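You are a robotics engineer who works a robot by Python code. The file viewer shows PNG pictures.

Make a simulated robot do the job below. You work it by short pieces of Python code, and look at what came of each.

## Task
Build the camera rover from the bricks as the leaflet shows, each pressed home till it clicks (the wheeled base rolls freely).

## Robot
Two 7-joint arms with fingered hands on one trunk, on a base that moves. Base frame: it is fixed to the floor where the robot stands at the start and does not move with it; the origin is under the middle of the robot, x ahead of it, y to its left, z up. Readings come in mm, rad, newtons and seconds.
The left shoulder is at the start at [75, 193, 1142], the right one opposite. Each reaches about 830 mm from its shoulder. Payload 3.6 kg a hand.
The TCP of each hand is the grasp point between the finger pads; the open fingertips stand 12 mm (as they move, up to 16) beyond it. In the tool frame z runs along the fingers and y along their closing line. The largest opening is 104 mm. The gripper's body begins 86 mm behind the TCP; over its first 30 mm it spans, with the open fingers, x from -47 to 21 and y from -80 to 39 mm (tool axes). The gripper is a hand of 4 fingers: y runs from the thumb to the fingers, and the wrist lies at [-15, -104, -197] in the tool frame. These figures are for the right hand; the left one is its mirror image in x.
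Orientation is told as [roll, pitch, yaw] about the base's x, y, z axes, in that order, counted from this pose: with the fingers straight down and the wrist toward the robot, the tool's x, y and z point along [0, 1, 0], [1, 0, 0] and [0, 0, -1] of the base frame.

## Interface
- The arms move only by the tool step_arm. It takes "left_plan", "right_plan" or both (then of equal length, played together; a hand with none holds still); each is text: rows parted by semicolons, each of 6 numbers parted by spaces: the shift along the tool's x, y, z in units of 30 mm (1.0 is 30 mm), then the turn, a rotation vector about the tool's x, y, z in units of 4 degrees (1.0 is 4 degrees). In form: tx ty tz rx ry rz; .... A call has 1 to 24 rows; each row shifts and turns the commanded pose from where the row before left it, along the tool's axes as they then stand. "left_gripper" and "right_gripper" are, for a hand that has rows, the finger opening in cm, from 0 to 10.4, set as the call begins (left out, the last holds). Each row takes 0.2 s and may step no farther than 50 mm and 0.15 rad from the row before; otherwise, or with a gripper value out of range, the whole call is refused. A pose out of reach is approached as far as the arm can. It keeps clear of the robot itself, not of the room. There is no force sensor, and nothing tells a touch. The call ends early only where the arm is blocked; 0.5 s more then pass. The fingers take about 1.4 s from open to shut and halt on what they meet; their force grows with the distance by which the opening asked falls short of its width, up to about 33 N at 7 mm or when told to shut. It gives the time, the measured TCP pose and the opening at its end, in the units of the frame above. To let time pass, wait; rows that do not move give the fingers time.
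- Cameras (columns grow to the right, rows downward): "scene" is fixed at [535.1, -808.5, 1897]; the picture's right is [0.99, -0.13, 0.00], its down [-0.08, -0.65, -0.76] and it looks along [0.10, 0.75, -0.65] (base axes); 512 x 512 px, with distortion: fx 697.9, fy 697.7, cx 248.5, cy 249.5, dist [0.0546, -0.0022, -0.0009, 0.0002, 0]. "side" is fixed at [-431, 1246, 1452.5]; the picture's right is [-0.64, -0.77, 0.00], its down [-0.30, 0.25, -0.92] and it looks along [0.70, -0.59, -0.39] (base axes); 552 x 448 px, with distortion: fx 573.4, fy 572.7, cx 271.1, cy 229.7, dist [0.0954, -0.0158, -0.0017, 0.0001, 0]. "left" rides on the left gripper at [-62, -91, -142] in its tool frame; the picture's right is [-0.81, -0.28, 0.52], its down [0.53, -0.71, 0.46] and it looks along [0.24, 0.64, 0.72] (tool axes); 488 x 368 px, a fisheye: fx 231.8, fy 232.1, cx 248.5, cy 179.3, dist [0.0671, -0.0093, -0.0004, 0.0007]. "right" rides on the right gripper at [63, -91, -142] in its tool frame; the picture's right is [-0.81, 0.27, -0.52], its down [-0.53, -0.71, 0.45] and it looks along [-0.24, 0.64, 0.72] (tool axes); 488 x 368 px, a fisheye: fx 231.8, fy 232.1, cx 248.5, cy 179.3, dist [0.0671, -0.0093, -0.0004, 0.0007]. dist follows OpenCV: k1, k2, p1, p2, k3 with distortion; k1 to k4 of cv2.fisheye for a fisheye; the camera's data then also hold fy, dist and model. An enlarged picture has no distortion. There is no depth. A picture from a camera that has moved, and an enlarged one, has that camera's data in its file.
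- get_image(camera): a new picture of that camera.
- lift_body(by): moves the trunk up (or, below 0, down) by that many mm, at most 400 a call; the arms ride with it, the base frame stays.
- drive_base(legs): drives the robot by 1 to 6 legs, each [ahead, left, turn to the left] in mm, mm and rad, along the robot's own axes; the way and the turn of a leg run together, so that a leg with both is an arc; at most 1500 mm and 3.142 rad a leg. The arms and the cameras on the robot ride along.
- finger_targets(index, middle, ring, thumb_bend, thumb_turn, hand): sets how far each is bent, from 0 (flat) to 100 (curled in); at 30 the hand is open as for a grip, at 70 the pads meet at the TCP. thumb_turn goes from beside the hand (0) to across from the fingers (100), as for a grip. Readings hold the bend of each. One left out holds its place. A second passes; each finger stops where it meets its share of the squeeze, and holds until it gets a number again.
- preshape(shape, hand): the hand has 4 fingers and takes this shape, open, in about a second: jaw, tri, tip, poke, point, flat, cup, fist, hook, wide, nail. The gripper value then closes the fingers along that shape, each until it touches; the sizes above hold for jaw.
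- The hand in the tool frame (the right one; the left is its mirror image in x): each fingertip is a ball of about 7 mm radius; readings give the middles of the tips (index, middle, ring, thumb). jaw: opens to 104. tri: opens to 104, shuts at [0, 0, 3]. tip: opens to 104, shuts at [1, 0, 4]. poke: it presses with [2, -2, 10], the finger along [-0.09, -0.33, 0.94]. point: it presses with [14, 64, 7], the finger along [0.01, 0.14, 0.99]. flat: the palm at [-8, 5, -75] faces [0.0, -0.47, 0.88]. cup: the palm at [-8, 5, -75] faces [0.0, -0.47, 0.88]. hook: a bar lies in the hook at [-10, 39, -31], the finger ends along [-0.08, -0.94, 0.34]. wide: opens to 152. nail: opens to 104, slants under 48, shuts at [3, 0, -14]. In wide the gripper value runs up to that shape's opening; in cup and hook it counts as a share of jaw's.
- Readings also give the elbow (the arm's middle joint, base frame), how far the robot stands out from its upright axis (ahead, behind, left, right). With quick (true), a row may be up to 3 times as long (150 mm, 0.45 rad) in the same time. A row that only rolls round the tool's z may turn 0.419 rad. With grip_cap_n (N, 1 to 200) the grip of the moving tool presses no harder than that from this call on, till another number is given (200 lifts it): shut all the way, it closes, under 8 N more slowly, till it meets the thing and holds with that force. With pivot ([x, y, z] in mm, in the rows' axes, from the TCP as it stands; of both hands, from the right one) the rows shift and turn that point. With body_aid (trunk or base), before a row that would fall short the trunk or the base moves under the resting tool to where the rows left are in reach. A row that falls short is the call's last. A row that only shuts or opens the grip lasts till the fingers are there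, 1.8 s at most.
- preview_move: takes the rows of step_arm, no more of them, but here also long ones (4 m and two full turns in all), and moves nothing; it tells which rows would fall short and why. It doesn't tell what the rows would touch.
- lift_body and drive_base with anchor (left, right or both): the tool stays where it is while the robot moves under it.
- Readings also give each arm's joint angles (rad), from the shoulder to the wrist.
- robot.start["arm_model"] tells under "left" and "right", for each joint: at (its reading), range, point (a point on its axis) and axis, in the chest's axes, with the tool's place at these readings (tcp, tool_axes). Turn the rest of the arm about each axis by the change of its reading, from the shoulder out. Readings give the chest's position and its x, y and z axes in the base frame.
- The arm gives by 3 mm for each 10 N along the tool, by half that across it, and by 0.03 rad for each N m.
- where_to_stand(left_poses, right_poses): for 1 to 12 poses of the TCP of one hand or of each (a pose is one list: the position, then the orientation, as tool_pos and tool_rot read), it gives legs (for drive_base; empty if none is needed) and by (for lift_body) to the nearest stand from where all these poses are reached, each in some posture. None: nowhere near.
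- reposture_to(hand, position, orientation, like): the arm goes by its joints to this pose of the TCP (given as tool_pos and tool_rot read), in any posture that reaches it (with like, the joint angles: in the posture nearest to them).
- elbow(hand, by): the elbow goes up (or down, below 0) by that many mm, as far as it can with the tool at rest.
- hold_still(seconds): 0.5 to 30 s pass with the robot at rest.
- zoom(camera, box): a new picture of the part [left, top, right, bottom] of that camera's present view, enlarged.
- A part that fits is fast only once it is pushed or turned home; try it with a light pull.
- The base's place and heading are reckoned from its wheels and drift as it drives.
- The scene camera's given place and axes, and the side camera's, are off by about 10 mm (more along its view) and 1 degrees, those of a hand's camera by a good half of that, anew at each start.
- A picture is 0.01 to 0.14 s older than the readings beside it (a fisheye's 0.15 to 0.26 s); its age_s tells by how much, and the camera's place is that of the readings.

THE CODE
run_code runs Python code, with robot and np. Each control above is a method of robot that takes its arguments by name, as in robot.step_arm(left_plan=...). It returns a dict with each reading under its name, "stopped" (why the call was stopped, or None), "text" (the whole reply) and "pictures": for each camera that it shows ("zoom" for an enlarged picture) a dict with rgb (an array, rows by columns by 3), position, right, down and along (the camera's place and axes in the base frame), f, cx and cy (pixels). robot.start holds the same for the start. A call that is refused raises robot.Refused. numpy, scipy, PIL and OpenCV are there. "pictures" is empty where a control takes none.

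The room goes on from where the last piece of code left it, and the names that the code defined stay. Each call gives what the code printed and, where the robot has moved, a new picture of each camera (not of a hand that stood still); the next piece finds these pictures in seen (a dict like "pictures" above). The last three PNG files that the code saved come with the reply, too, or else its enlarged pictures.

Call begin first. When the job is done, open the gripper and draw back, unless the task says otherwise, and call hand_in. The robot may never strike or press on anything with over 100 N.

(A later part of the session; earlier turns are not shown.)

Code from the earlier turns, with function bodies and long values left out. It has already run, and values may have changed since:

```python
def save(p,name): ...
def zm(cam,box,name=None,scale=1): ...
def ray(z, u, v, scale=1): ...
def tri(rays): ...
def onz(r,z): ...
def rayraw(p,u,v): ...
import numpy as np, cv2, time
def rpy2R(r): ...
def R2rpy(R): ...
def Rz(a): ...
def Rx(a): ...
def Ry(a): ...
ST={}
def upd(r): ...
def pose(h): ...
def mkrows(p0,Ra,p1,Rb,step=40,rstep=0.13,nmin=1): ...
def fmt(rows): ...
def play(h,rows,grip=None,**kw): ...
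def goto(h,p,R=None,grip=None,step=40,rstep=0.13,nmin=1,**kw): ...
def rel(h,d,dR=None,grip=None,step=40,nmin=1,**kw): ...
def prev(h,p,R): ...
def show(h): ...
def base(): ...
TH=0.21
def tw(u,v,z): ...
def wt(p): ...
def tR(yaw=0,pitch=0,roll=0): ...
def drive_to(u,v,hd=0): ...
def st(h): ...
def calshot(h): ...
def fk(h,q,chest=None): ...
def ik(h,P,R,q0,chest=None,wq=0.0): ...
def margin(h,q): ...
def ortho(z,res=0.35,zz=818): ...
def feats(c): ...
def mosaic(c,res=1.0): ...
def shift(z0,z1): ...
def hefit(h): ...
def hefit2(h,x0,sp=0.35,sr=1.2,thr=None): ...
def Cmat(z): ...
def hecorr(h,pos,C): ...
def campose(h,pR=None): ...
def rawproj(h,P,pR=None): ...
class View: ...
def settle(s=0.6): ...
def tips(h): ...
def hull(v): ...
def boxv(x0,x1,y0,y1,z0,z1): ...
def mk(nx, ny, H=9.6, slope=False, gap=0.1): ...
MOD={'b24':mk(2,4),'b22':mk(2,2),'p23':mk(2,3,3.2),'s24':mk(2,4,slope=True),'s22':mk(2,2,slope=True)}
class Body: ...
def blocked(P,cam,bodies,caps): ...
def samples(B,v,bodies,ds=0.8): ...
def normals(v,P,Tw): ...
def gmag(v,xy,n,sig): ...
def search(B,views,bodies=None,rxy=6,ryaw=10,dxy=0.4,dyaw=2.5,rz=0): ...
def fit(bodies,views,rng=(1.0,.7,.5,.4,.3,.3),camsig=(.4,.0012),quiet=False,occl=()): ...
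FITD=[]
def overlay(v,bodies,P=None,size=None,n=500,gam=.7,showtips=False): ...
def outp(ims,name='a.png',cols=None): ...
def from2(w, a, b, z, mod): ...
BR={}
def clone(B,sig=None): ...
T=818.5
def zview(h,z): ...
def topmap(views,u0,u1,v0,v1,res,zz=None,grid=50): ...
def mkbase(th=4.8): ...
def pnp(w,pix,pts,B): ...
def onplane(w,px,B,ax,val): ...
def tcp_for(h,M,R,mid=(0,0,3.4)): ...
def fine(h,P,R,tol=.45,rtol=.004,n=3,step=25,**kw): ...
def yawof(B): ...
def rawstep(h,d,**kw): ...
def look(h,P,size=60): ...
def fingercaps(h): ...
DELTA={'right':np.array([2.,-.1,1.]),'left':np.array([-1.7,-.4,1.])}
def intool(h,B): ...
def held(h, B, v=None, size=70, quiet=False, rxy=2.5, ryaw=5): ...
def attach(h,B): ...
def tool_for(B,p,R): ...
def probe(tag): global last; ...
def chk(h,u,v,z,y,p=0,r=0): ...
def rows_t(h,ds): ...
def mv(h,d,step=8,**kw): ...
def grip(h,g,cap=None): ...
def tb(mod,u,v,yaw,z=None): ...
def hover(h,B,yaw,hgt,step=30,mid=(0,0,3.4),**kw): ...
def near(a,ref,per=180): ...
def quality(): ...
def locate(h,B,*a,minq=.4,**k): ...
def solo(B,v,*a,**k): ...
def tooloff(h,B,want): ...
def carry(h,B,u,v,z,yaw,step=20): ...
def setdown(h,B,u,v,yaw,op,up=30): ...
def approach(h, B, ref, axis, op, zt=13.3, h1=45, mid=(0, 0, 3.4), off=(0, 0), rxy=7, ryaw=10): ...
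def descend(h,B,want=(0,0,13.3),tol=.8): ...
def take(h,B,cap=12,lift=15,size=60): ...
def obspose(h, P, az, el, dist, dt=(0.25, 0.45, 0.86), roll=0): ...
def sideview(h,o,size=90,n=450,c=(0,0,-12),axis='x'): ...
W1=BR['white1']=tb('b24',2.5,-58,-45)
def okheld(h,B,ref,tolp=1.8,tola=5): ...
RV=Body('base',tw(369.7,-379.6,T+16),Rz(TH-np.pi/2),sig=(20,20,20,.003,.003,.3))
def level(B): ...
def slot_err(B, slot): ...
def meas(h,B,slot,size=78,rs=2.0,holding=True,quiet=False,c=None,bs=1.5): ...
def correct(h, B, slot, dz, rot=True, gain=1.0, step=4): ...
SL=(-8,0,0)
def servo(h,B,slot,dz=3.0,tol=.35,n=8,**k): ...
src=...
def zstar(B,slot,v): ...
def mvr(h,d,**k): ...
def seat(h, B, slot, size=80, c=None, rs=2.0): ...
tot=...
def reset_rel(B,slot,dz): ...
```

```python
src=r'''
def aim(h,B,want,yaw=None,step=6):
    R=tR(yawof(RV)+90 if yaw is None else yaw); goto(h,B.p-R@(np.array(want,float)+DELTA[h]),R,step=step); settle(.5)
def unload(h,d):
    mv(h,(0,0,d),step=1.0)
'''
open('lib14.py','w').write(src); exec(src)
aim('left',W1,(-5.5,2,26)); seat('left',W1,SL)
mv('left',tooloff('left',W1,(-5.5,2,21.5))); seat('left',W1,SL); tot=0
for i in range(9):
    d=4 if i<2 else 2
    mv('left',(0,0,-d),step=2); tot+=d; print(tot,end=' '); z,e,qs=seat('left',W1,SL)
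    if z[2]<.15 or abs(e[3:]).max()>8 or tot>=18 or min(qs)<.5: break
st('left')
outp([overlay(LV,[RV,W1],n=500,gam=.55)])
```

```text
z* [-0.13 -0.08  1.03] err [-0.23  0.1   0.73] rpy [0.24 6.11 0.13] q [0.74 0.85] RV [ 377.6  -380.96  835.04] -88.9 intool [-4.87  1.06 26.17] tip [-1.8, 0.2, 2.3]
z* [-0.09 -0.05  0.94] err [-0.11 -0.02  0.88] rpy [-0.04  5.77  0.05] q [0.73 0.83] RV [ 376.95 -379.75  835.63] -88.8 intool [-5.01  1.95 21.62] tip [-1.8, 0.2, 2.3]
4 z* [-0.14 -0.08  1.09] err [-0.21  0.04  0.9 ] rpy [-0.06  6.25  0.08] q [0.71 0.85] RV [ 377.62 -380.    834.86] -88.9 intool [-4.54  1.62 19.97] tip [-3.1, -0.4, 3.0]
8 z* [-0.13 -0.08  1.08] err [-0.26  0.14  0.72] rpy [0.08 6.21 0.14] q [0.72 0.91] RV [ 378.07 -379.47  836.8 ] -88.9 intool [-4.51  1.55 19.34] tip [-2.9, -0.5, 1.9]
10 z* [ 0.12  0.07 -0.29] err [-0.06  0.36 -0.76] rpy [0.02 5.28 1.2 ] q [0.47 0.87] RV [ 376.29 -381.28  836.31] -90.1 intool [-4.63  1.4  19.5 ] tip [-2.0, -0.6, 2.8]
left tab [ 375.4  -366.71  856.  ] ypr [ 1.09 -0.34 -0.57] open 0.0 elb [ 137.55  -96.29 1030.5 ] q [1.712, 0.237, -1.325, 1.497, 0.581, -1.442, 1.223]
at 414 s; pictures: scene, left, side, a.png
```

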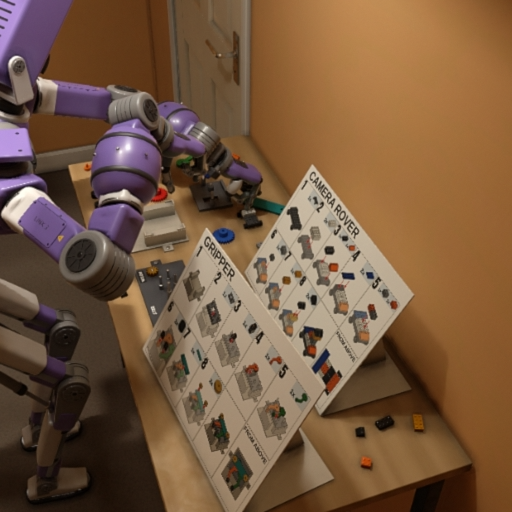

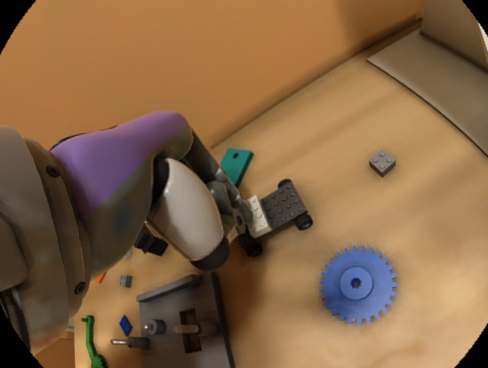

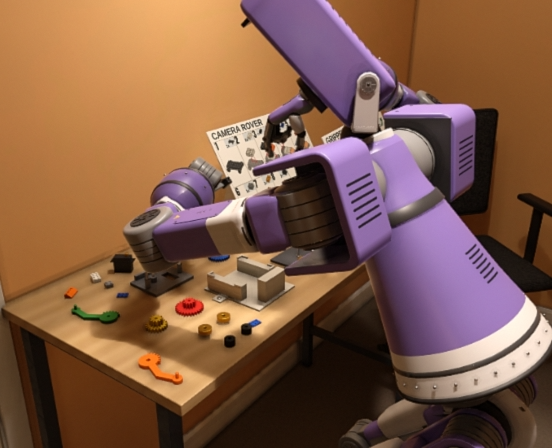

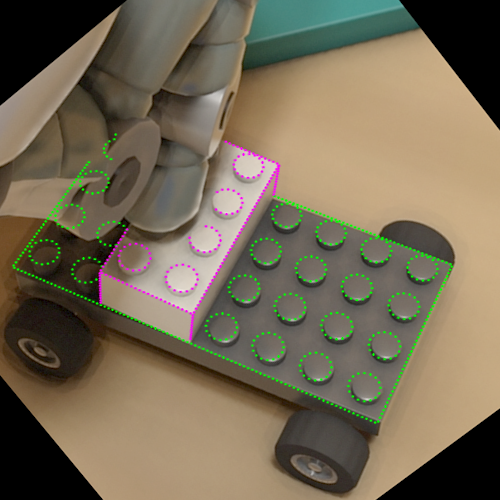

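```python
src=r'''
def qof(): return [(abs(e)<1).sum()/max(1,d[7]) for d,e in FITD]
def bestfit(B,v,others,rxy=2.,ryaw=0,good=.68,rz=0):
    # several starts; keeps the one with most inliers
    P0,Rs=B.p.copy(),B.R.copy(); best=(-1,); allb=[B]+list(others)
    def run():
        nonlocal best
        B.pp,B.pR=P0,Rs; fit([B],[v],rng=(.8,.5,.4,.3),quiet=True,occl=others); del B.pp,B.pR
        q=qof(); q=q[0] if q else 0
        if q>best[0]: best=(q,B.p.copy(),B.R.copy())
        return q
    search(B,[v],allb,rxy=rxy,ryaw=ryaw,dyaw=1.5 if ryaw<=6 else 2.5,rz=rz)
    if run()<good:
        up=-v.C[:,1]; c=best[1].copy(); cR=best[2].copy()
        for d,a in [(None,0),((0,0,-1.2),0),((0,0,1.2),0),((0,0,0),1.5),((0,0,0),-1.5)]:
            if d is None: B.p,B.R=P0.copy(),Rs.copy()
            else: B.p=c+np.array(d); B.R=Rz(np.radians(a))@cR
            if d is not None and a: search(B,[v],allb,rxy=1.2,ryaw=0)
            if run()>=good: break
    B.p,B.R=best[1],best[2]; return best[0]
def seat(h,B,slot,size=80,c=None,rs=2.0,quiet=False):
    rel=RV.R.T@(B.p-RV.p),RV.R.T@B.R
    v=look(h,(RV.p+RV.R@np.array([4,0,slot[2]+3])) if c is None else c,size); globals()['LV']=v
    level(RV); RV.sig=np.array([20,20,3,.006,.006,.3]); q1=bestfit(RV,v,[B],rxy=rs,ryaw=0 if rs<=2 else 6)
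    B.p=RV.p+RV.R@rel[0]; B.R=RV.R@rel[1]; B.sig=np.array([5,5,5,.1,.1,.1]); q2=bestfit(B,v,[RV],rxy=.8,rz=1.,good=.72)
    e=slot_err(B,slot); z=zstar(B,slot,v)
    if not quiet: print('z*',z,'rpy',e[3:].round(1),'q %.2f %.2f'%(q1,q2),'RV',wt(RV.p).round(1),'%.1f'%yawof(RV),'intool',intool(h,B).round(1))
    return z,e,[q1,q2]
def meas(h,B,slot,size=78,rs=2.0,quiet=False,c=None,bs=1.5):
    p,R=pose(h); B.p=p+R@B.rel[0]; B.R=R@B.rel[1]
    B.sig=np.array([5,5,5,.1,.1,.1]); level(RV); RV.sig=np.array([20,20,3,.006,.006,.3])
    v=look(h,(RV.p+RV.R@np.array([4,0,slot[2]+3])) if c is None else c,size); globals()['LV']=v
    q2=bestfit(B,v,[RV],rxy=bs,good=.7); q1=bestfit(RV,v,[B],rxy=rs,ryaw=0 if rs<=2 else 6)
    e=slot_err(B,slot)
    if not quiet: print('err',e[:3],'rpy',e[3:].round(1),'z*',zstar(B,slot,v)[2],'q %.2f %.2f'%(q1,q2),'RV',wt(RV.p).round(1),'%.1f'%yawof(RV),'intool',intool(h,B).round(1),ST[h+'_opening'])
    if min(q1,q2)<MINQ: outp([overlay(v,[RV,B],n=600,gam=.55)]); raise RuntimeError('poor fit')
    attach(h,B); return e
MINQ=.5
'''
open('lib15.py','w').write(src); exec(src)
reset_rel(W1,SL,.8); z,e,qs=seat('left',W1,SL)
while tot<18 and z[2]>.15 and min(qs)>.55 and abs(e[3:]).max()<8:
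    mv('left',(0,0,-2),step=2); tot+=2; print(tot,end=' '); z,e,qs=seat('left',W1,SL)
outp([overlay(LV,[RV,W1],n=500,gam=.55)])
```

```text
z* [-0.04 -0.02  0.95] rpy [-0.   5.5  0. ] q 0.72 0.86 RV [ 377.1 -381.1  834.3] -89.0 intool [-4.5  1.7 19.9]
12 z* [-0.12 -0.07  1.08] rpy [0.1 6.1 0.1] q 0.73 0.87 RV [ 377.7 -381.5  834.6] -88.9 intool [-4.2  1.9 20.1]
14 z* [-0.12 -0.06  1.04] rpy [0.1 5.7 0.1] q 0.72 0.88 RV [ 377.2 -381.7  835.1] -89.0 intool [-4.4  1.5 19.6]
16 z* [-0.1  -0.05  0.96] rpy [0.1 5.2 0.1] q 0.72 0.89 RV [ 376.7 -382.8  836. ] -89.0 intool [-4.3  2.  20. ]
18 z* [-0.08 -0.04  0.27] rpy [0.2 0.6 0.1] q 0.70 0.90 RV [ 377.5 -382.3  836.5] -88.9 intool [-5.3  1.2 19.5]
at 419 s; pictures: scene, side, a.png
```

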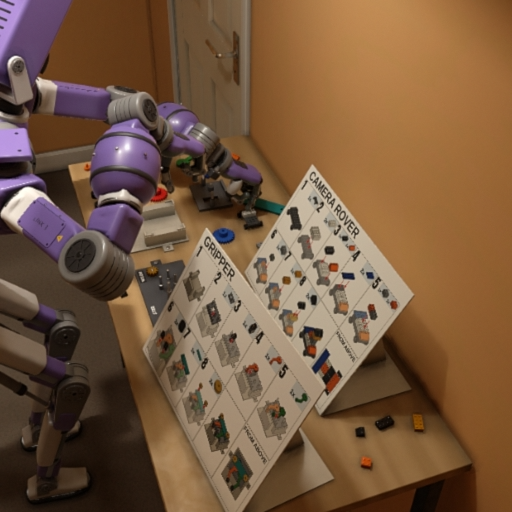

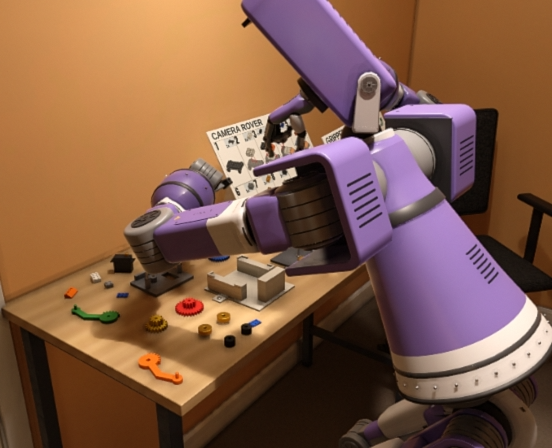

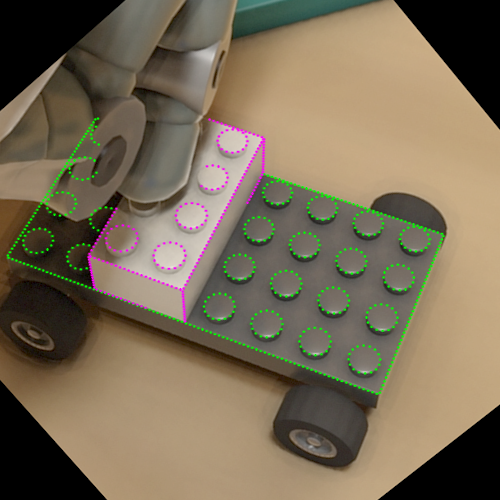

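```python
mv('left',(0,0,-1.5)); z,e,qs=seat('left',W1,SL); st('left')
for i in range(5):
    unload('left',4); z,e,qs=seat('left',W1,SL,rs=4)
mv('left',(0,0,20),step=5); z,e,qs=seat('left',W1,SL,rs=4); st('left')
outp([overlay(LV,[RV,W1],n=500,gam=.55)])
```

```text
z* [-0.09 -0.05  0.21] rpy [0.2 0.5 0.1] q 0.71 0.92 RV [ 378.2 -383.7  835. ] -89.0 intool [-5.6 -0.9 19.1]
left tab [ 378.94 -367.88  855.  ] ypr [ 1.15 -0.8  -1.03] open 0.0 elb [ 140.98  -93.65 1029.5 ] q [1.705, 0.234, -1.323, 1.487, 0.565, -1.426, 1.225]
z* [-0.08 -0.04  0.2 ] rpy [0.3 0.4 0. ] q 0.76 0.91 RV [ 377.5 -382.7  835.5] -88.8 intool [-6.4 -1.9 18.4]
z* [-0.03 -0.01  0.2 ] rpy [0.4 0.2 0.1] q 0.71 0.94 RV [ 374.5 -382.2  834.7] -83.1 intool [-6.6 -3.8 17.5]
z* [-0.05 -0.02  0.21] rpy [0.3 0.2 0.1] q 0.74 0.92 RV [ 374.3 -381.4  835.2] -82.6 intool [-6.6 -3.4 17.7]
z* [-0.07 -0.03  0.24] rpy [0.3 0.4 0.1] q 0.72 0.91 RV [ 375.5 -381.   834. ] -83.8 intool [-5.5  0.4 19.8]
z* [-0.02 -0.01  0.27] rpy [ 0.2  0.2 -0.2] q 0.48 0.55 RV [ 373.3 -380.   835.4] -90.1 intool [-4.4 -1.3 23.3]
z* [-0.04 -0.03  0.2 ] rpy [ 0.4  0.4 -0. ] q 0.53 0.60 RV [ 372.1 -380.3  835.6] -90.2 intool [-4.2 -1.5 43. ]
left tab [ 374.26 -365.85  879.2 ] ypr [ 1.09  0.17 -0.34] open 0.0 elb [ 143.31  -92.3  1039.  ] q [1.738, 0.234, -1.29, 1.515, 0.609, -1.496, 1.199]
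at 431 s; pictures: scene, left, side, a.png
```

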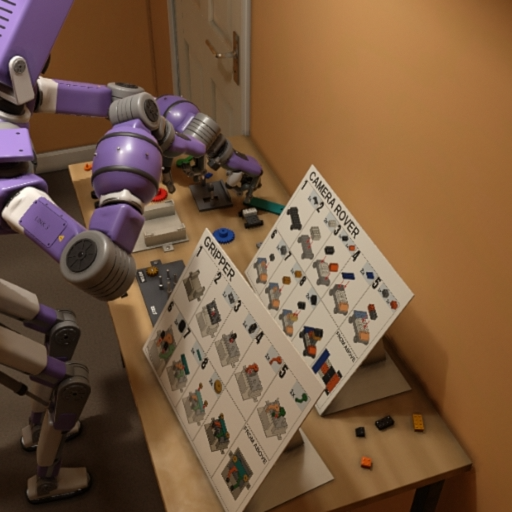

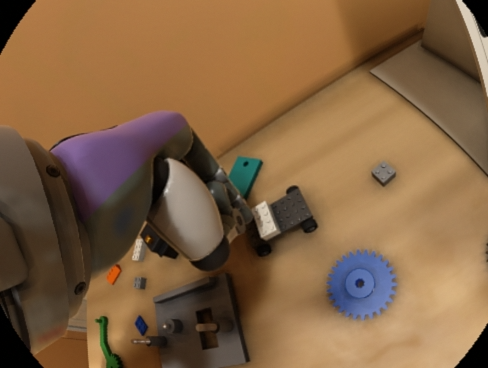

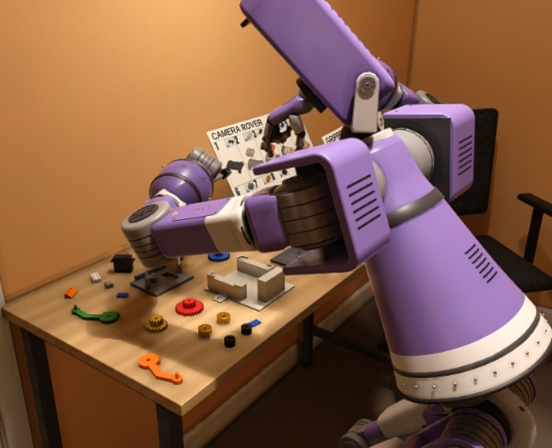

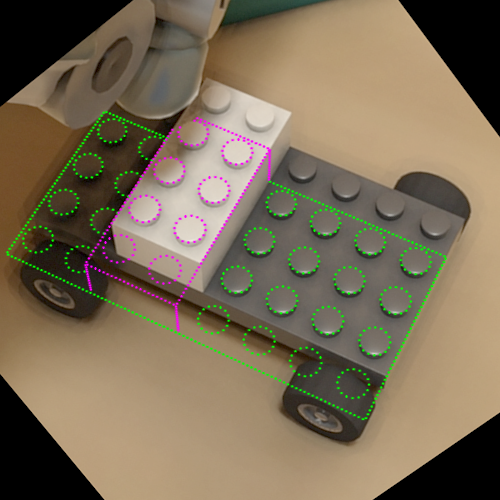

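```python
RV.p=RV.p+RV.R@np.array([0,8,0.]); reset_rel(W1,SL,0); z,e,qs=seat('left',W1,SL,rs=4); vL=LV
def armlow(h,p,R):
    q,e=ik(h,p,R,np.array(ST[h+'_joint angles']),wq=.3); pts=fk(h,q)[2]; return [wt(x).round().tolist() for x in pts[3:]]
p,R,a=obspose('left',RV.p,-5,20,230,dt=(.1,.55,.82)); chk('left',*a); print(armlow('left',p,R))
```

```text
z* [-0.05 -0.03  0.09] rpy [ 0.  -0.1  0.2] q 0.76 0.84 RV [ 380.  -380.4  835.7] -90.3 intool [-4.7  6.  42.3]
left (np.float64(321.0), np.float64(-296.0), np.float64(852.0), np.float64(1.0), np.float64(-36.0), 0) err 0.0 q [ 1.5   0.56 -1.58  2.06 -0.31 -1.53  1.61] marg 0.46 elb [ 82.   1. 981.] | every row is in reach
[[80.0, 1.0, 978.0], [109.0, -89.0, 958.0], [120.0, -285.0, 951.0], [173.0, -284.0, 934.0]]
at 431 s; pictures: scene, side, 941_zoom.png
```

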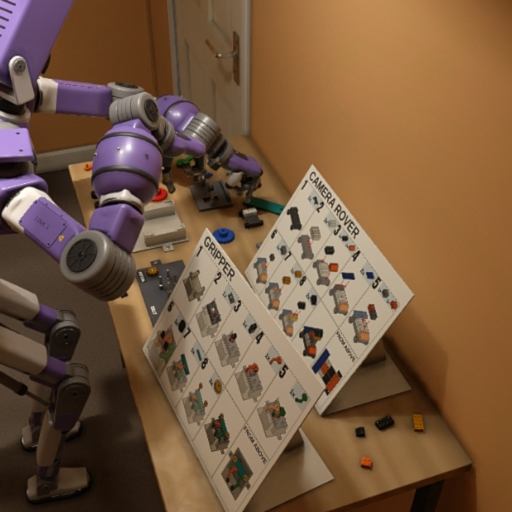

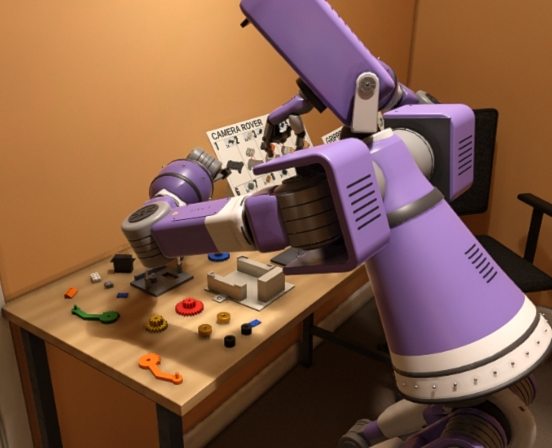

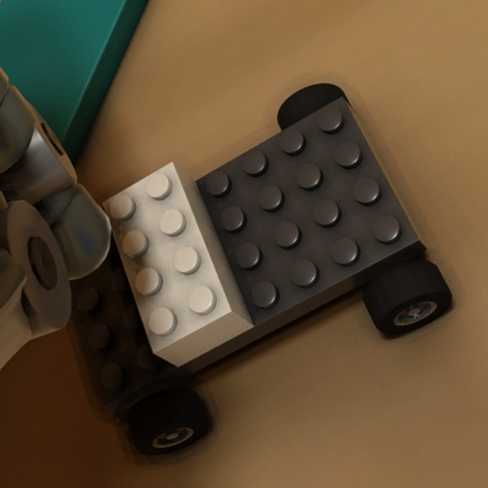

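```python
src=r'''
def addpart(mod,slot): RV.parts.append((mod,np.array(slot,float)))
def okheld(h,B,ref,tolp=1.8,tola=5):
    d=intool(h,B)-ref; tilt=np.degrees(np.arccos(min(1,B.R[2,2]))); print(' held',B.desc(),intool(h,B),ST[h+'_opening'],'q %.2f'%quality())
    if abs(d).max()>tolp or tilt>tola or quality()<.4: raise RuntimeError('grip changed')
def chkheld(h,B,tolp=2.,tola=5,size=60):
    v=held(h,B,size=size,quiet=True); globals()['LV']=v
    try: okheld(h,B,B.ref,tolp,tola)
    except RuntimeError: outp([overlay(v,[B],n=500)]); raise
    return v
def touchdown(h,B,want=(0,0),zt=13.3,zmax=12.9):
    v=descend(h,B,(want[0],want[1],zt))
    for i in range(3):
        mv(h,(0,0,-1.5 if i==0 else -.8)); v=locate(h,B,rxy=2.5,ryaw=0,quiet=True,minq=.3); t=intool(h,B); print(' down',t)
        if t[2]<zmax: break
    assert abs(t[:2]-want).max()<2.2 and t[2]<zmax+.5
    return v
def pinch(h,B,cap=5):
    B.ref=intool(h,B); grip(h,0,cap); attach(h,B); chkheld(h,B,3.,4); B.ref=intool(h,B)
    mv(h,(0,0,5),step=2); chkheld(h,B); B.ref=intool(h,B); return LV
'''
open('lib16.py','w').write(src); exec(src)
addpart('b24',SL)
mv('left',(0,0,35),step=15); upd(robot.preshape(shape='tip',hand='left')); grip('left',44)
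W2=BR['white2']=tb('b24',442,-167,-112.8)
goto('left',tw(420,-165,915),tR(-23))
v=approach('left',W2,-23,'y',42)
vv=look('left',W2.p,150)
outp([overlay(vv,[W2],n=550,showtips=True)])
```

```text
opening 43.5 tips [-0.3, 28.1, 3.7] [-0.3, -30.3, 2.1]
 fit: ['l/0: 286 of 357']
tab [ 442.46 -166.36  818.22] yaw -113.22 pitch 0.08 roll -0.01
 fit: ['l/0: 307 of 379']
tab [ 443.8  -167.62  819.1 ] yaw -113.23 pitch 0.11 roll 0.05 [-0.38  0.97 24.21]
at 440 s; pictures: scene, left, side, a.png
```

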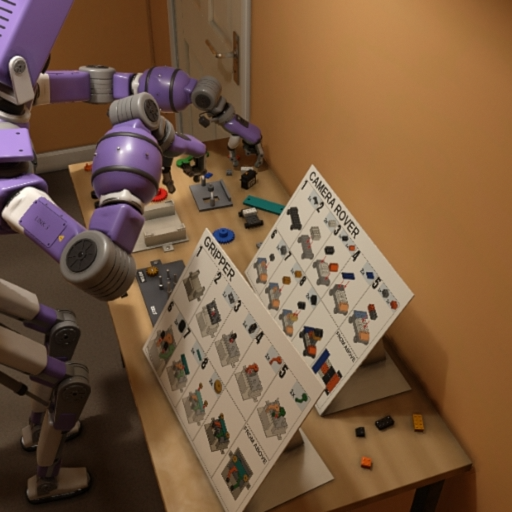

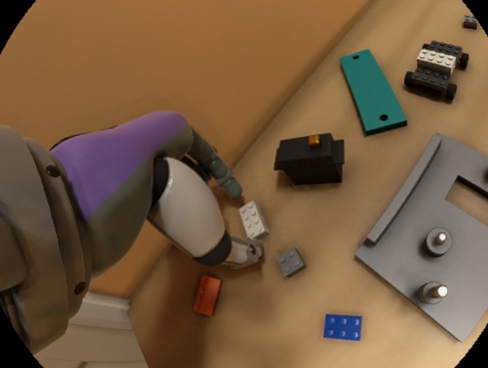

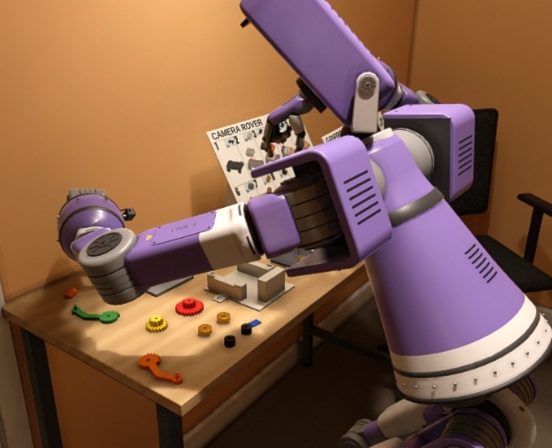

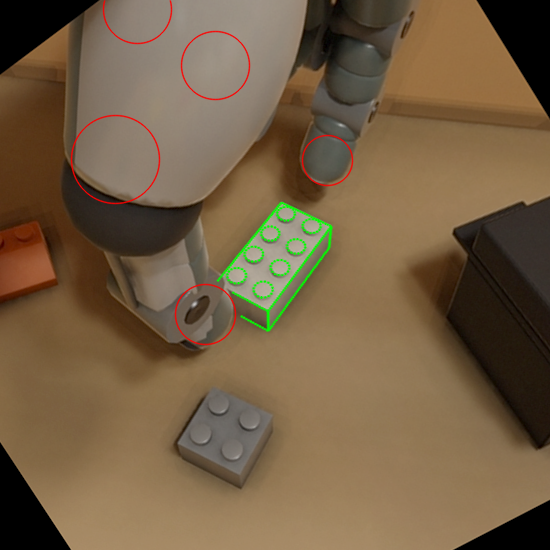

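```python
touchdown('left',W2,want=(-.8,-.3)); v=pinch('left',W2)
mv('left',(0,0,15),step=5); v=chkheld('left',W2)
outp([overlay(v,[W2],n=400)])
```

```text
intool [ 0.04 -0.84 14.87]
 intool [-1.1  -0.69 12.56]
 down [-1.15 -0.75 11.78]
 opening 29.9 tips [-0.2, 20.9, 4.4] [-0.1, -22.2, 3.2]
 held tab [ 445.86 -167.76  819.57] yaw -113.56 pitch 0.69 roll 0.60 [-0.67  0.76 12.44] 29.9 q 0.80
 held tab [ 443.78 -167.17  823.79] yaw -113.59 pitch 0.59 roll 0.49 [-0.8   0.4  12.01] 29.9 q 0.82
 held tab [ 443.45 -168.38  839.35] yaw -113.57 pitch 0.69 roll 0.43 [-0.88  0.25 11.86] 29.9 q 0.79
at 449 s; pictures: scene, left, side, a.png
```

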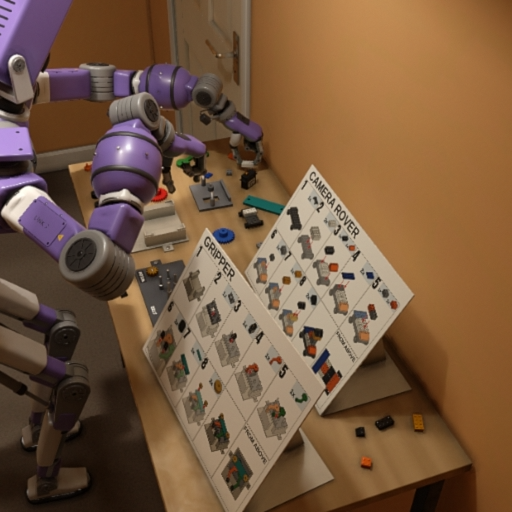

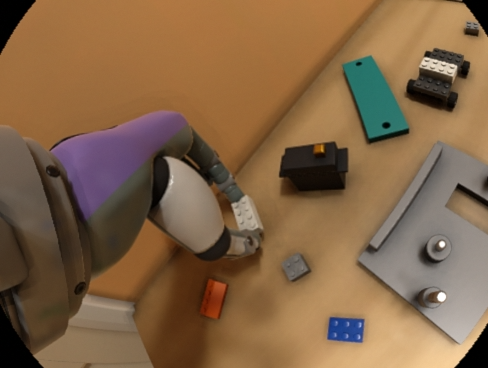

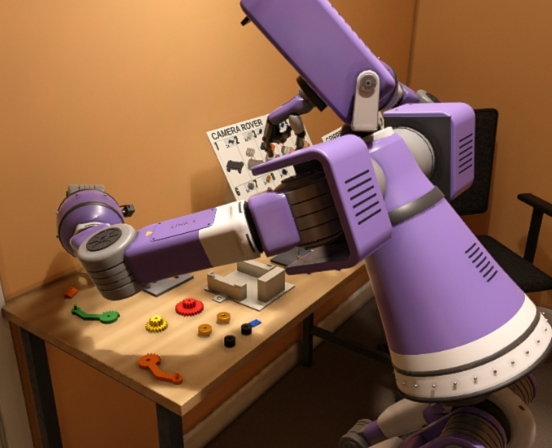

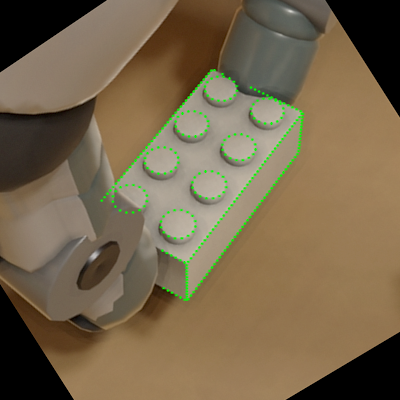

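```python
def over(h,B,slot,off,step=15):
    P=wt(RV.p+RV.R@(np.array(slot,float)+off)); carry(h,B,P[0],P[1],P[2],yawof(RV),step=step)
SL=(8,0,0)
mv('left',(-15,0,55),step=12); carry('left',W2,400,-330,T+80,-95,step=18); chkheld('left',W2)
over('left',W2,SL,(3,0,20),step=10); e=meas('left',W2,SL,size=95,rs=3.5)
correct('left',W2,(11,0,0),12); e=meas('left',W2,SL)
assert e[0]>1.2 and abs(e[1])<2
correct('left',W2,(10.5,0,0),3.5); e=meas('left',W2,SL)
outp([overlay(LV,[RV,W2],n=500,gam=.55)])
```

```text
held tab [ 400.86 -330.52  896.8 ] yaw -95.03 pitch 0.12 roll -0.14 [-0.95  0.13 11.73] 29.9 q 0.83
err [ 3.44 -0.67 21.64] rpy [ 0.1 -0.2  0.3] z* 18.5 q 0.80 0.87 RV [ 380.3 -378.9  835.6] -90.3 intool [-1.1 -0.  11.5] 29.9
err [ 2.83 -0.41 11.31] rpy [ 0.1 -0.3  0.1] z* 8.89 q 0.80 0.84 RV [ 379.9 -380.1  837. ] -90.3 intool [-1.   0.1 11.6] 29.9
err [2.54 0.86 3.01] rpy [ 0.1  0.3 -0.5] z* 2.21 q 0.85 0.82 RV [ 379.3 -380.7  836.9] -90.2 intool [-0.9  0.4 12.1] 29.9
at 459 s; pictures: scene, left, side, a.png
```

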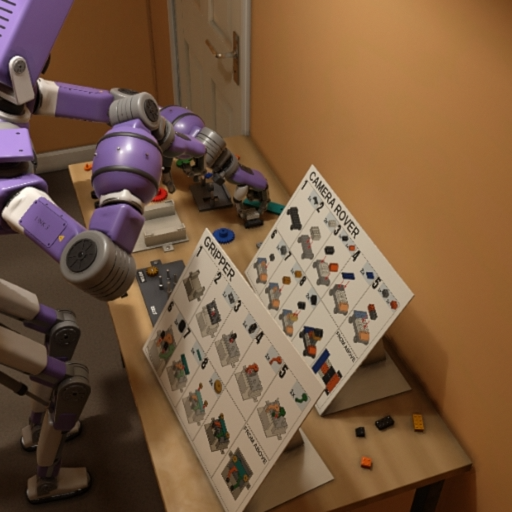

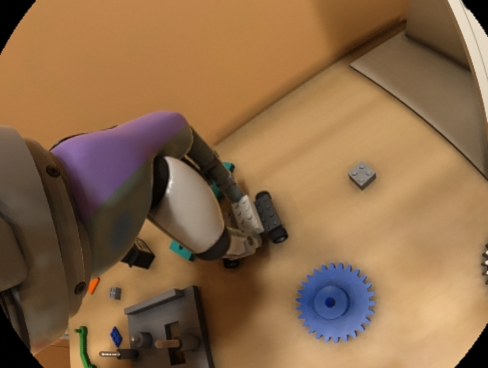

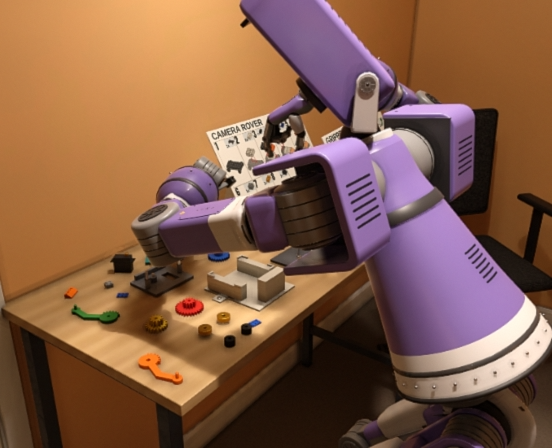

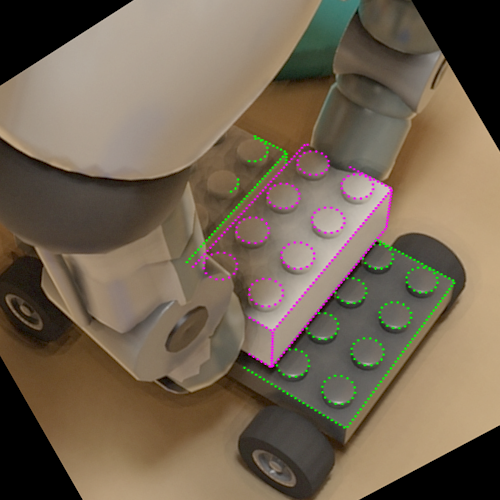

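```python
src=r'''
def debias(B,e,v,b=.3):
    d=RV.R.T@(B.p+[0,0,5]-v.pos); d/=np.linalg.norm(d); e=e.copy(); e[:3]-=b*d; return e
def lower(h,B,slot,tol=.5,n=8,down=4,**k):
    e=debias(B,slot_err(B,slot),LV)
    for i in range(n):
        if abs(e[:2]).max()<tol and e[2]<3.7 and abs(e[3:]).max()<1.3: break
        if abs(e[3:]).max()>1.: correct(h,B,slot,3.0)
        else: mvr(h,np.r_[-e[:2]*(1 if abs(e[:2]).max()>1.2 else .8),3.0-e[2] if abs(3-e[2])>.5 else 0])
        e=debias(B,meas(h,B,slot,**k),LV)
    else: print('not aligned'); return False
    for i in range(down):
        mvr(h,np.r_[np.where(abs(e[:2])>.3,-.7*e[:2],0),-1.2]); e=debias(B,meas(h,B,slot,**k),LV)
        if abs(e[:2]).max()>1.3 or abs(e[3:]).max()>4: print('off'); return False
    return True
'''
open('lib17.py','w').write(src); exec(src)
print(lower('left',W2,SL)); print(zstar(W2,SL,LV))
outp([overlay(LV,[RV,W2],n=500,gam=.55)])
```

```text
err [-0.22 -0.17  2.7 ] rpy [-0.   0.4 -0.3] z* 2.66 q 0.81 0.85 RV [ 379.9 -380.7  836.6] -90.1 intool [-1.   0.1 11.7] 29.9
err [-0.04 -0.26  1.83] rpy [-0.1  0.5 -0.3] z* 1.58 q 0.81 0.84 RV [ 381.1 -380.9  835. ] -90.2 intool [-0.9  0.2 11.8] 29.9
err [0.06 0.85 0.9 ] rpy [ 0.2  0.9 -0.5] z* 1.81 q 0.85 0.86 RV [ 380.1 -381.   835.3] -90.2 intool [-0.7  0.3 11.9] 29.9
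err [-0.41  0.56  0.54] rpy [0.3 1.  0.1] z* 1.45 q 0.80 0.83 RV [ 381.1 -380.6  835.5] -90.5 intool [-0.6  0.6 11.6] 29.9
err [-0.43  0.59  0.43] rpy [0.2 0.9 0.1] z* 1.38 q 0.83 0.86 RV [ 379.7 -380.7  836.3] -90.6 intool [-0.6  0.8 11.2] 29.9
True
[-0.04 -0.03  1.38]
at 464 s; pictures: scene, left, side, a.png
```

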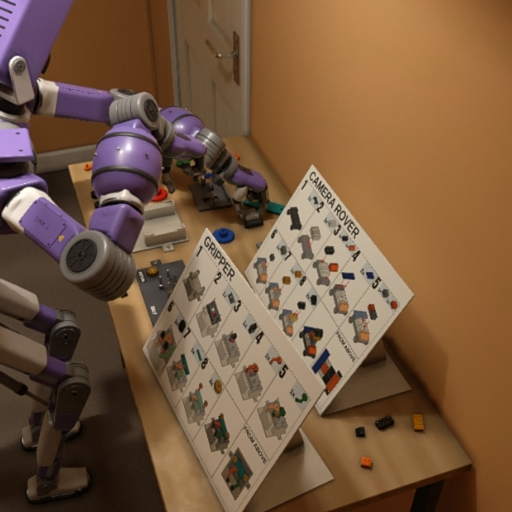

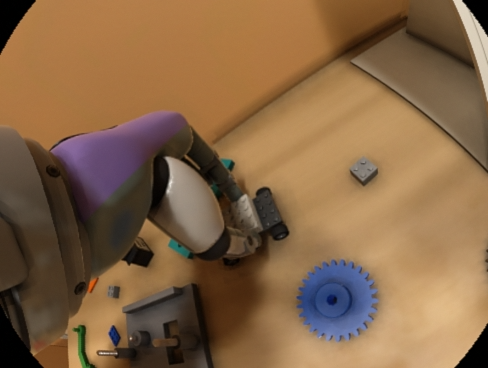

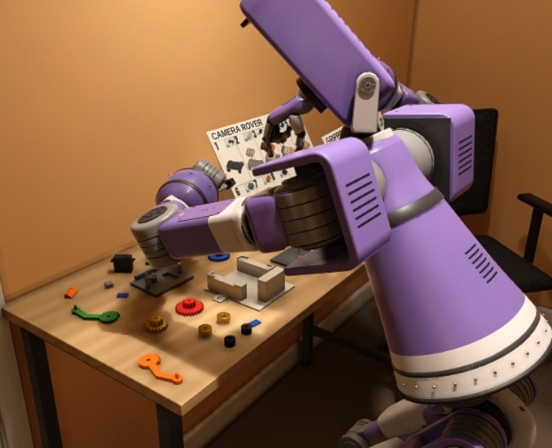

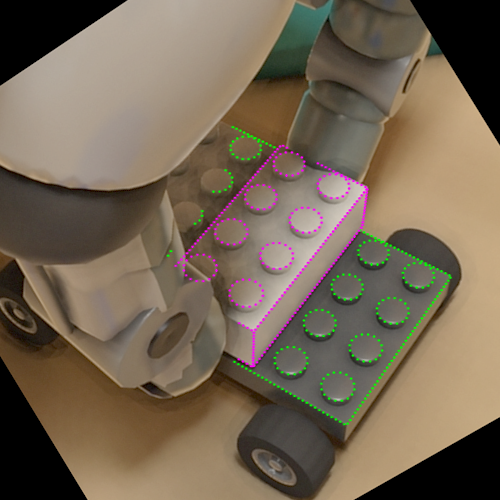

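```python
src=r'''
BALL={'left':np.array([-2.7,.5,3.]),'right':np.array([2.7,.5,3.])}
def ballrv(h):
    p,R=pose(h); return RV.R.T@(p+R@(BALL[h]+DELTA[h])-RV.p)
def release(h,op,up=45,relief=1.5):
    mv(h,(0,0,relief)); grip(h,op); mv(h,(0,0,12),step=4); mv(h,(0,0,up-12),step=12)
def pressaim(h,B,slot,pt,pitch=-15,yaw=None,top=None,**k):
    top=slot[2]+MOD[B.parts[0][0]]['H']+1.4 if top is None else top
    R=tR(yawof(RV)+90 if yaw is None else yaw,pitch)
    for hh in(16,11):
        tgt=RV.p+RV.R@np.array([slot[0]+pt[0],slot[1]+pt[1],top+hh])
        if hh==16: goto(h,tgt-R@(BALL[h]+DELTA[h]),R,step=8); settle(.5)
        else: mvr(h,RV.R.T@(tgt-RV.p)-ballrv(h))
        z,e,qs=seat(h,B,slot,**k); assert min(qs)>.5
    d=np.array(slot[:2])+pt-ballrv(h)[:2]
    if abs(d).max()>.7: mvr(h,(d[0],d[1],0)); seat(h,B,slot,**k)
    print('ball',ballrv(h)-[slot[0],slot[1],top]); return ballrv(h)[2]-top-9.
def pressgo(h,B,slot,gap,steps,zok=.35,**k):
    zt=pose(h)[1][:,2]; dn=np.array([0,0,-1.])+.5*np.r_[zt[:2],0]; dn=Rz(-TH)@dn; tot=0
    mv(h,(0,0,-gap),step=2)
    for d in steps:
        mv(h,dn*d,step=2); tot+=d; print(tot,end=' '); z,e,qs=seat(h,B,slot,**k); print('     ball',ballrv(h)-slot,ST[h+'_fingertips'][0])
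        if (z[2]<zok and abs(e[3:5]).max()<1.6) or min(qs)<.5 or abs(e[3:]).max()>8: break
    return dn,tot
def pressoff(h,B,slot,dn,tot,up=18,**k):
    mv(h,-dn*tot,step=1.2); mv(h,(0,0,4),step=1.5); mv(h,(0,0,up),step=6); return seat(h,B,slot,rs=9,**k)
'''
open('lib18.py','w').write(src); exec(src)
release('left',44); upd(robot.preshape(shape='poke',hand='left')); settle()
z,e,qs=seat('left',W2,SL,rs=4); assert abs(z[2]-1.4)<.3 and abs(z[:2]).max()<.25
gap=pressaim('left',W2,SL,(0,-2.5))
dn,tot=pressgo('left',W2,SL,gap,[4,4,2,2,2,2,2])
outp([overlay(LV,[RV,W2],n=500,gam=.55)])
```

```text
opening 44.2 tips [0.1, 29.2, 4.1] [0.8, -30.2, 2.9]
z* [-0.02 -0.01  1.47] rpy [0.5 0.9 0.1] q 0.82 0.89 RV [ 381.4 -380.7  835.8] -90.6 intool [-0.1  0.8 56.3]
z* [-0.04 -0.02  1.41] rpy [0.5 0.9 0.1] q 0.64 0.90 RV [ 379.8 -380.2  834.4] -90.6 intool [-2.7 -2.6 29.7]
z* [-0.08 -0.04  1.41] rpy [0.4 0.9 0.1] q 0.66 0.90 RV [ 381.2 -380.8  836.1] -90.6 intool [-2.2 -1.9 23.5]
ball [ 0.12 -2.44 10.31]
4 z* [-0.07 -0.03  1.37] rpy [0.2 1.2 0.3] q 0.63 0.85 RV [ 380.2 -379.4  835.3] -90.7 intool [-1.1 -2.2 20.2]
     ball [ 1.16 -1.24 18.05] [-2.0, -1.5, 3.4]
8 z* [-0.09 -0.04  1.37] rpy [-0.1  1.8  0.2] q 0.69 0.81 RV [ 380.9 -379.5  835.8] -90.7 intool [-0.6 -3.1 19.4]
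     ball [ 1.65 -0.39 17.59] [-2.1, 0.2, 3.1]
10 z* [-0.1  -0.05  1.32] rpy [-1.5  5.   0.1] q 0.68 0.77 RV [ 380.7 -379.2  835.9] -90.7 intool [ 0.2 -3.4 18.9]
     ball [ 2.37 -0.08 17.22] [-2.1, 0.2, 3.1]
12 z* [-0.08 -0.04  0.94] rpy [-3.   0.7  0.2] q 0.66 0.75 RV [ 381.5 -378.7  836.4] -90.8 intool [ 0.5 -3.  18. ]
     ball [ 2.8  -0.31 15.94] [-2.5, 3.4, 3.7]
14 z* [-0.08 -0.04  0.9 ] rpy [-3.   0.7  0.2] q 0.70 0.75 RV [ 381.3 -379.2  836.4] -90.8 intool [ 0.5 -3.1 17.9]
     ball [ 2.71 -0.11 15.85] [-2.5, 3.4, 3.7]
16 z* [-0.05 -0.02  0.82] rpy [-2.9  0.6  0.1] q 0.69 0.73 RV [ 381.1 -379.6  836.2] -90.7 intool [ 0.6 -3.  17.5]
     ball [ 2.88 -0.08 15.31] [-2.5, 3.4, 3.7]
18 z* [-0.06 -0.03  0.79] rpy [-2.7  0.8  0.2] q 0.66 0.72 RV [ 380.9 -381.6  835.7] -90.7 intool [ 0.5 -3.6 17.2]
     ball [ 2.76  0.5  15.17] [-2.1, 2.2, 3.9]
at 486 s; pictures: scene, left, side, a.png
```

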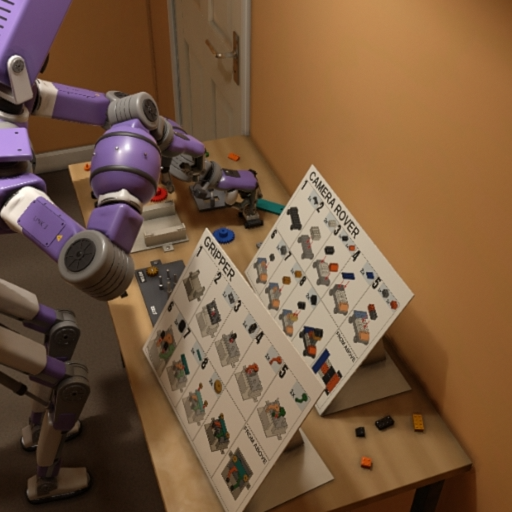

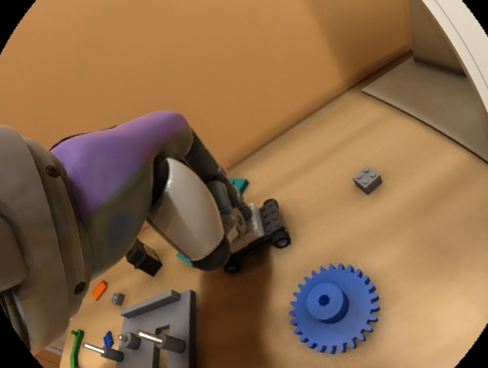

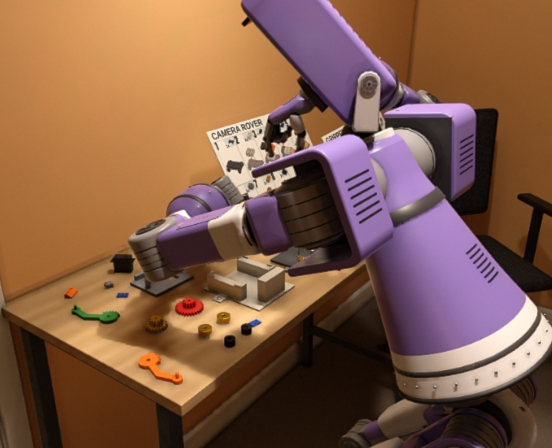

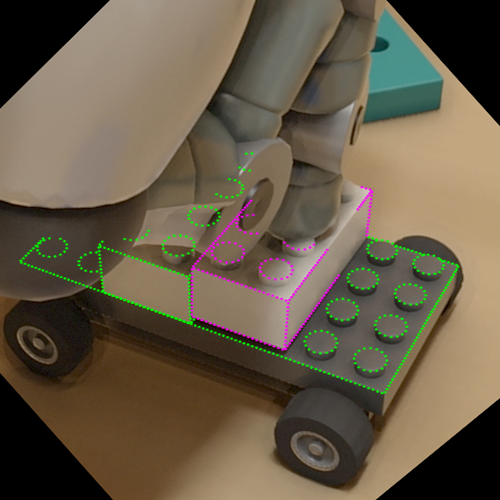

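```python
z,e,qs=pressoff('left',W2,SL,dn,tot,up=6); assert min(qs)>.55
gap=pressaim('left',W2,SL,(-1,-12))
dn,tot=pressgo('left',W2,SL,gap,[4,3,2,2,2,2,2])
outp([overlay(LV,[RV,W2],n=500,gam=.55)])
```

```text
z* [-0.04 -0.02  0.76] rpy [-2.5  0.6  0.1] q 0.69 0.90 RV [ 380.5 -379.4  836.4] -90.6 intool [ 0.  -5.7 32.7]
z* [-0.08 -0.03  0.8 ] rpy [-2.5  0.7  0.1] q 0.65 0.91 RV [ 380.9 -379.3  835.9] -90.7 intool [-3.   5.6 32. ]
z* [-0.07 -0.03  0.76] rpy [-2.5  0.7  0.1] q 0.64 0.90 RV [ 380.3 -378.3  836.3] -90.7 intool [-3.1  7.7 28.4]
z* [-0.07 -0.03  0.79] rpy [-2.5  0.6  0.1] q 0.62 0.91 RV [ 381.8 -378.6  835. ] -90.6 intool [-3.9  6.2 28.1]
ball [ -1.63 -11.44  11.97]
4 z* [0.04 0.01 0.74] rpy [-2.  -0.   0.1] q 0.67 0.90 RV [ 380.7 -379.   834.8] -90.7 intool [-3.6  8.  23.2]
     ball [ -1.42 -11.33  17.25] [-2.1, 1.4, 2.5]
7 z* [0.05 0.02 0.72] rpy [-1.7 -0.2  0.2] q 0.66 0.91 RV [ 380.4 -380.9  835.6] -90.7 intool [-3.7  7.5 22.6]
     ball [ -1.56 -10.75  16.72] [-1.9, -0.8, 2.8]
9 z* [0.1  0.04 0.69] rpy [-1.3 -0.5  0.1] q 0.71 0.88 RV [ 380.5 -380.   836.3] -90.6 intool [-3.6  7.6 22.4]
     ball [ -1.56 -10.47  16.2 ] [-1.3, 0.3, 2.7]
11 z* [0.11 0.04 0.61] rpy [-0.5 -1.4  0. ] q 0.73 0.89 RV [ 380.7 -380.1  836.2] -90.6 intool [-3.9  7.3 22. ]
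     ball [-1.88 -9.96 15.65] [-1.3, 0.3, 2.7]
13 z* [0.07 0.03 0.71] rpy [ 0.2 -1.8 -0.1] q 0.67 0.90 RV [ 381.4 -381.3  833.2] -90.4 intool [-3.7  8.  22.8]
     ball [ -1.73 -10.86  16.35] [-2.5, 0.5, 2.8]
15 z* [0.05 0.02 0.55] rpy [ 1.4 -1.5 -0.1] q 0.68 0.90 RV [ 381.5 -381.7  833.4] -90.4 intool [-3.6  7.5 23. ]
     ball [ -1.84 -10.23  16.25] [-1.9, 0.7, 3.4]
17 z* [0.02 0.01 0.5 ] rpy [ 1.1 -1.4 -0. ] q 0.70 0.93 RV [ 381.8 -380.9  835.3] -90.5 intool [-3.5  7.8 23. ]
     ball [ -1.61 -11.08  16.6 ] [-2.4, 0.2, 3.3]
at 507 s; pictures: scene, left, side, a.png
```

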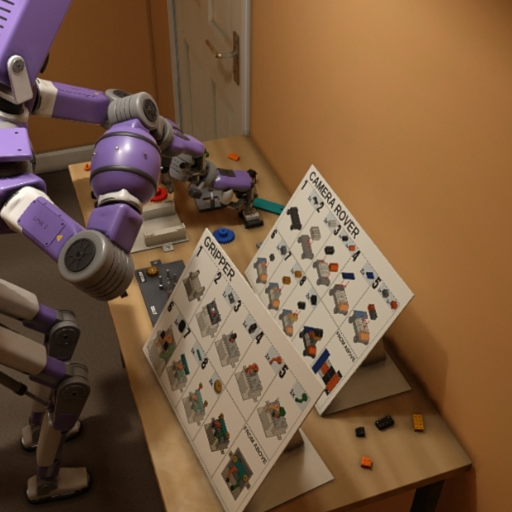

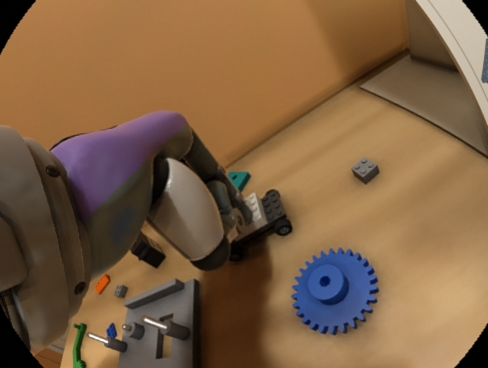

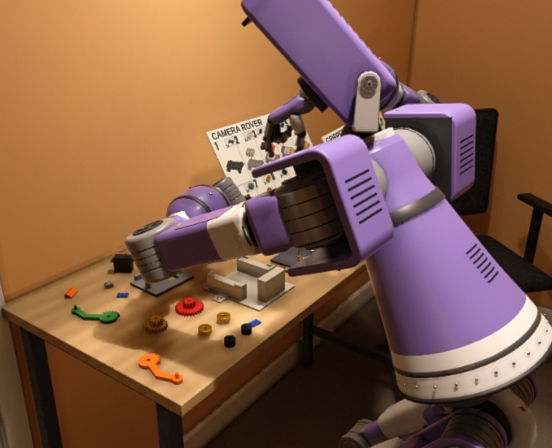

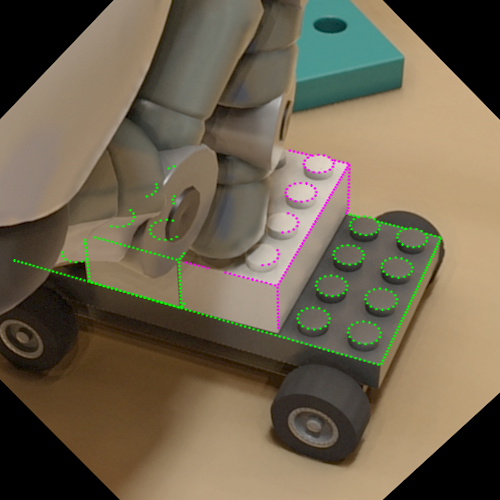

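```python
z,e,qs=pressoff('left',W2,SL,dn,tot,up=4); assert min(qs)>.55
gap=pressaim('left',W2,SL,(0,-5.5))
dn,tot=pressgo('left',W2,SL,gap,[5,4,3,2,2,2,1.5],zok=.25)
outp([overlay(LV,[RV,W2],n=500,gam=.55)])
```

```text
z* [0.04 0.02 0.24] rpy [ 0.7 -1.1  0.2] q 0.65 0.80 RV [ 377.5 -380.   834.8] -91.5 intool [-5.8  0.4 31.3]
z* [0.07 0.03 0.28] rpy [ 0.9 -0.9  0.1] q 0.65 0.86 RV [ 376.9 -379.   835.9] -91.6 intool [-1.7 -1.  32.1]
z* [0.04 0.02 0.32] rpy [ 0.9 -0.8 -0.1] q 0.68 0.89 RV [ 377.6 -379.4  835.7] -91.5 intool [-2.1  2.3 26.9]
z* [0.02 0.01 0.32] rpy [ 1.  -0.7  0.1] q 0.66 0.89 RV [ 377.3 -380.3  834.6] -91.6 intool [-2.1  1.4 26.3]
ball [-0.02 -5.68 10.36]
5 z* [-0.07 -0.03  0.42] rpy [ 0.7 -0.6  0. ] q 0.67 0.85 RV [ 378.8 -378.1  834.5] -91.5 intool [-1.2  2.1 21.5]
     ball [ 1.03 -5.61 17.19] [-2.0, 0.7, 2.8]
9 z* [-0.06 -0.02  0.41] rpy [ 0.8 -0.6  0.1] q 0.68 0.84 RV [ 377.8 -378.4  835.2] -91.4 intool [-1.8  0.1 20.8]
     ball [ 0.31 -3.44 16.84] [-2.2, -1.3, 1.8]
12 z* [-0.04 -0.01  0.23] rpy [ 0.5 -0.2  0.3] q 0.66 0.89 RV [ 376.6 -379.   835.9] -89.4 intool [-2.2 -4.  18.5]
     ball [ 0.05  0.82 15.73] [-3.6, -4.2, 1.2]
at 522 s; pictures: scene, left, side, a.png
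```

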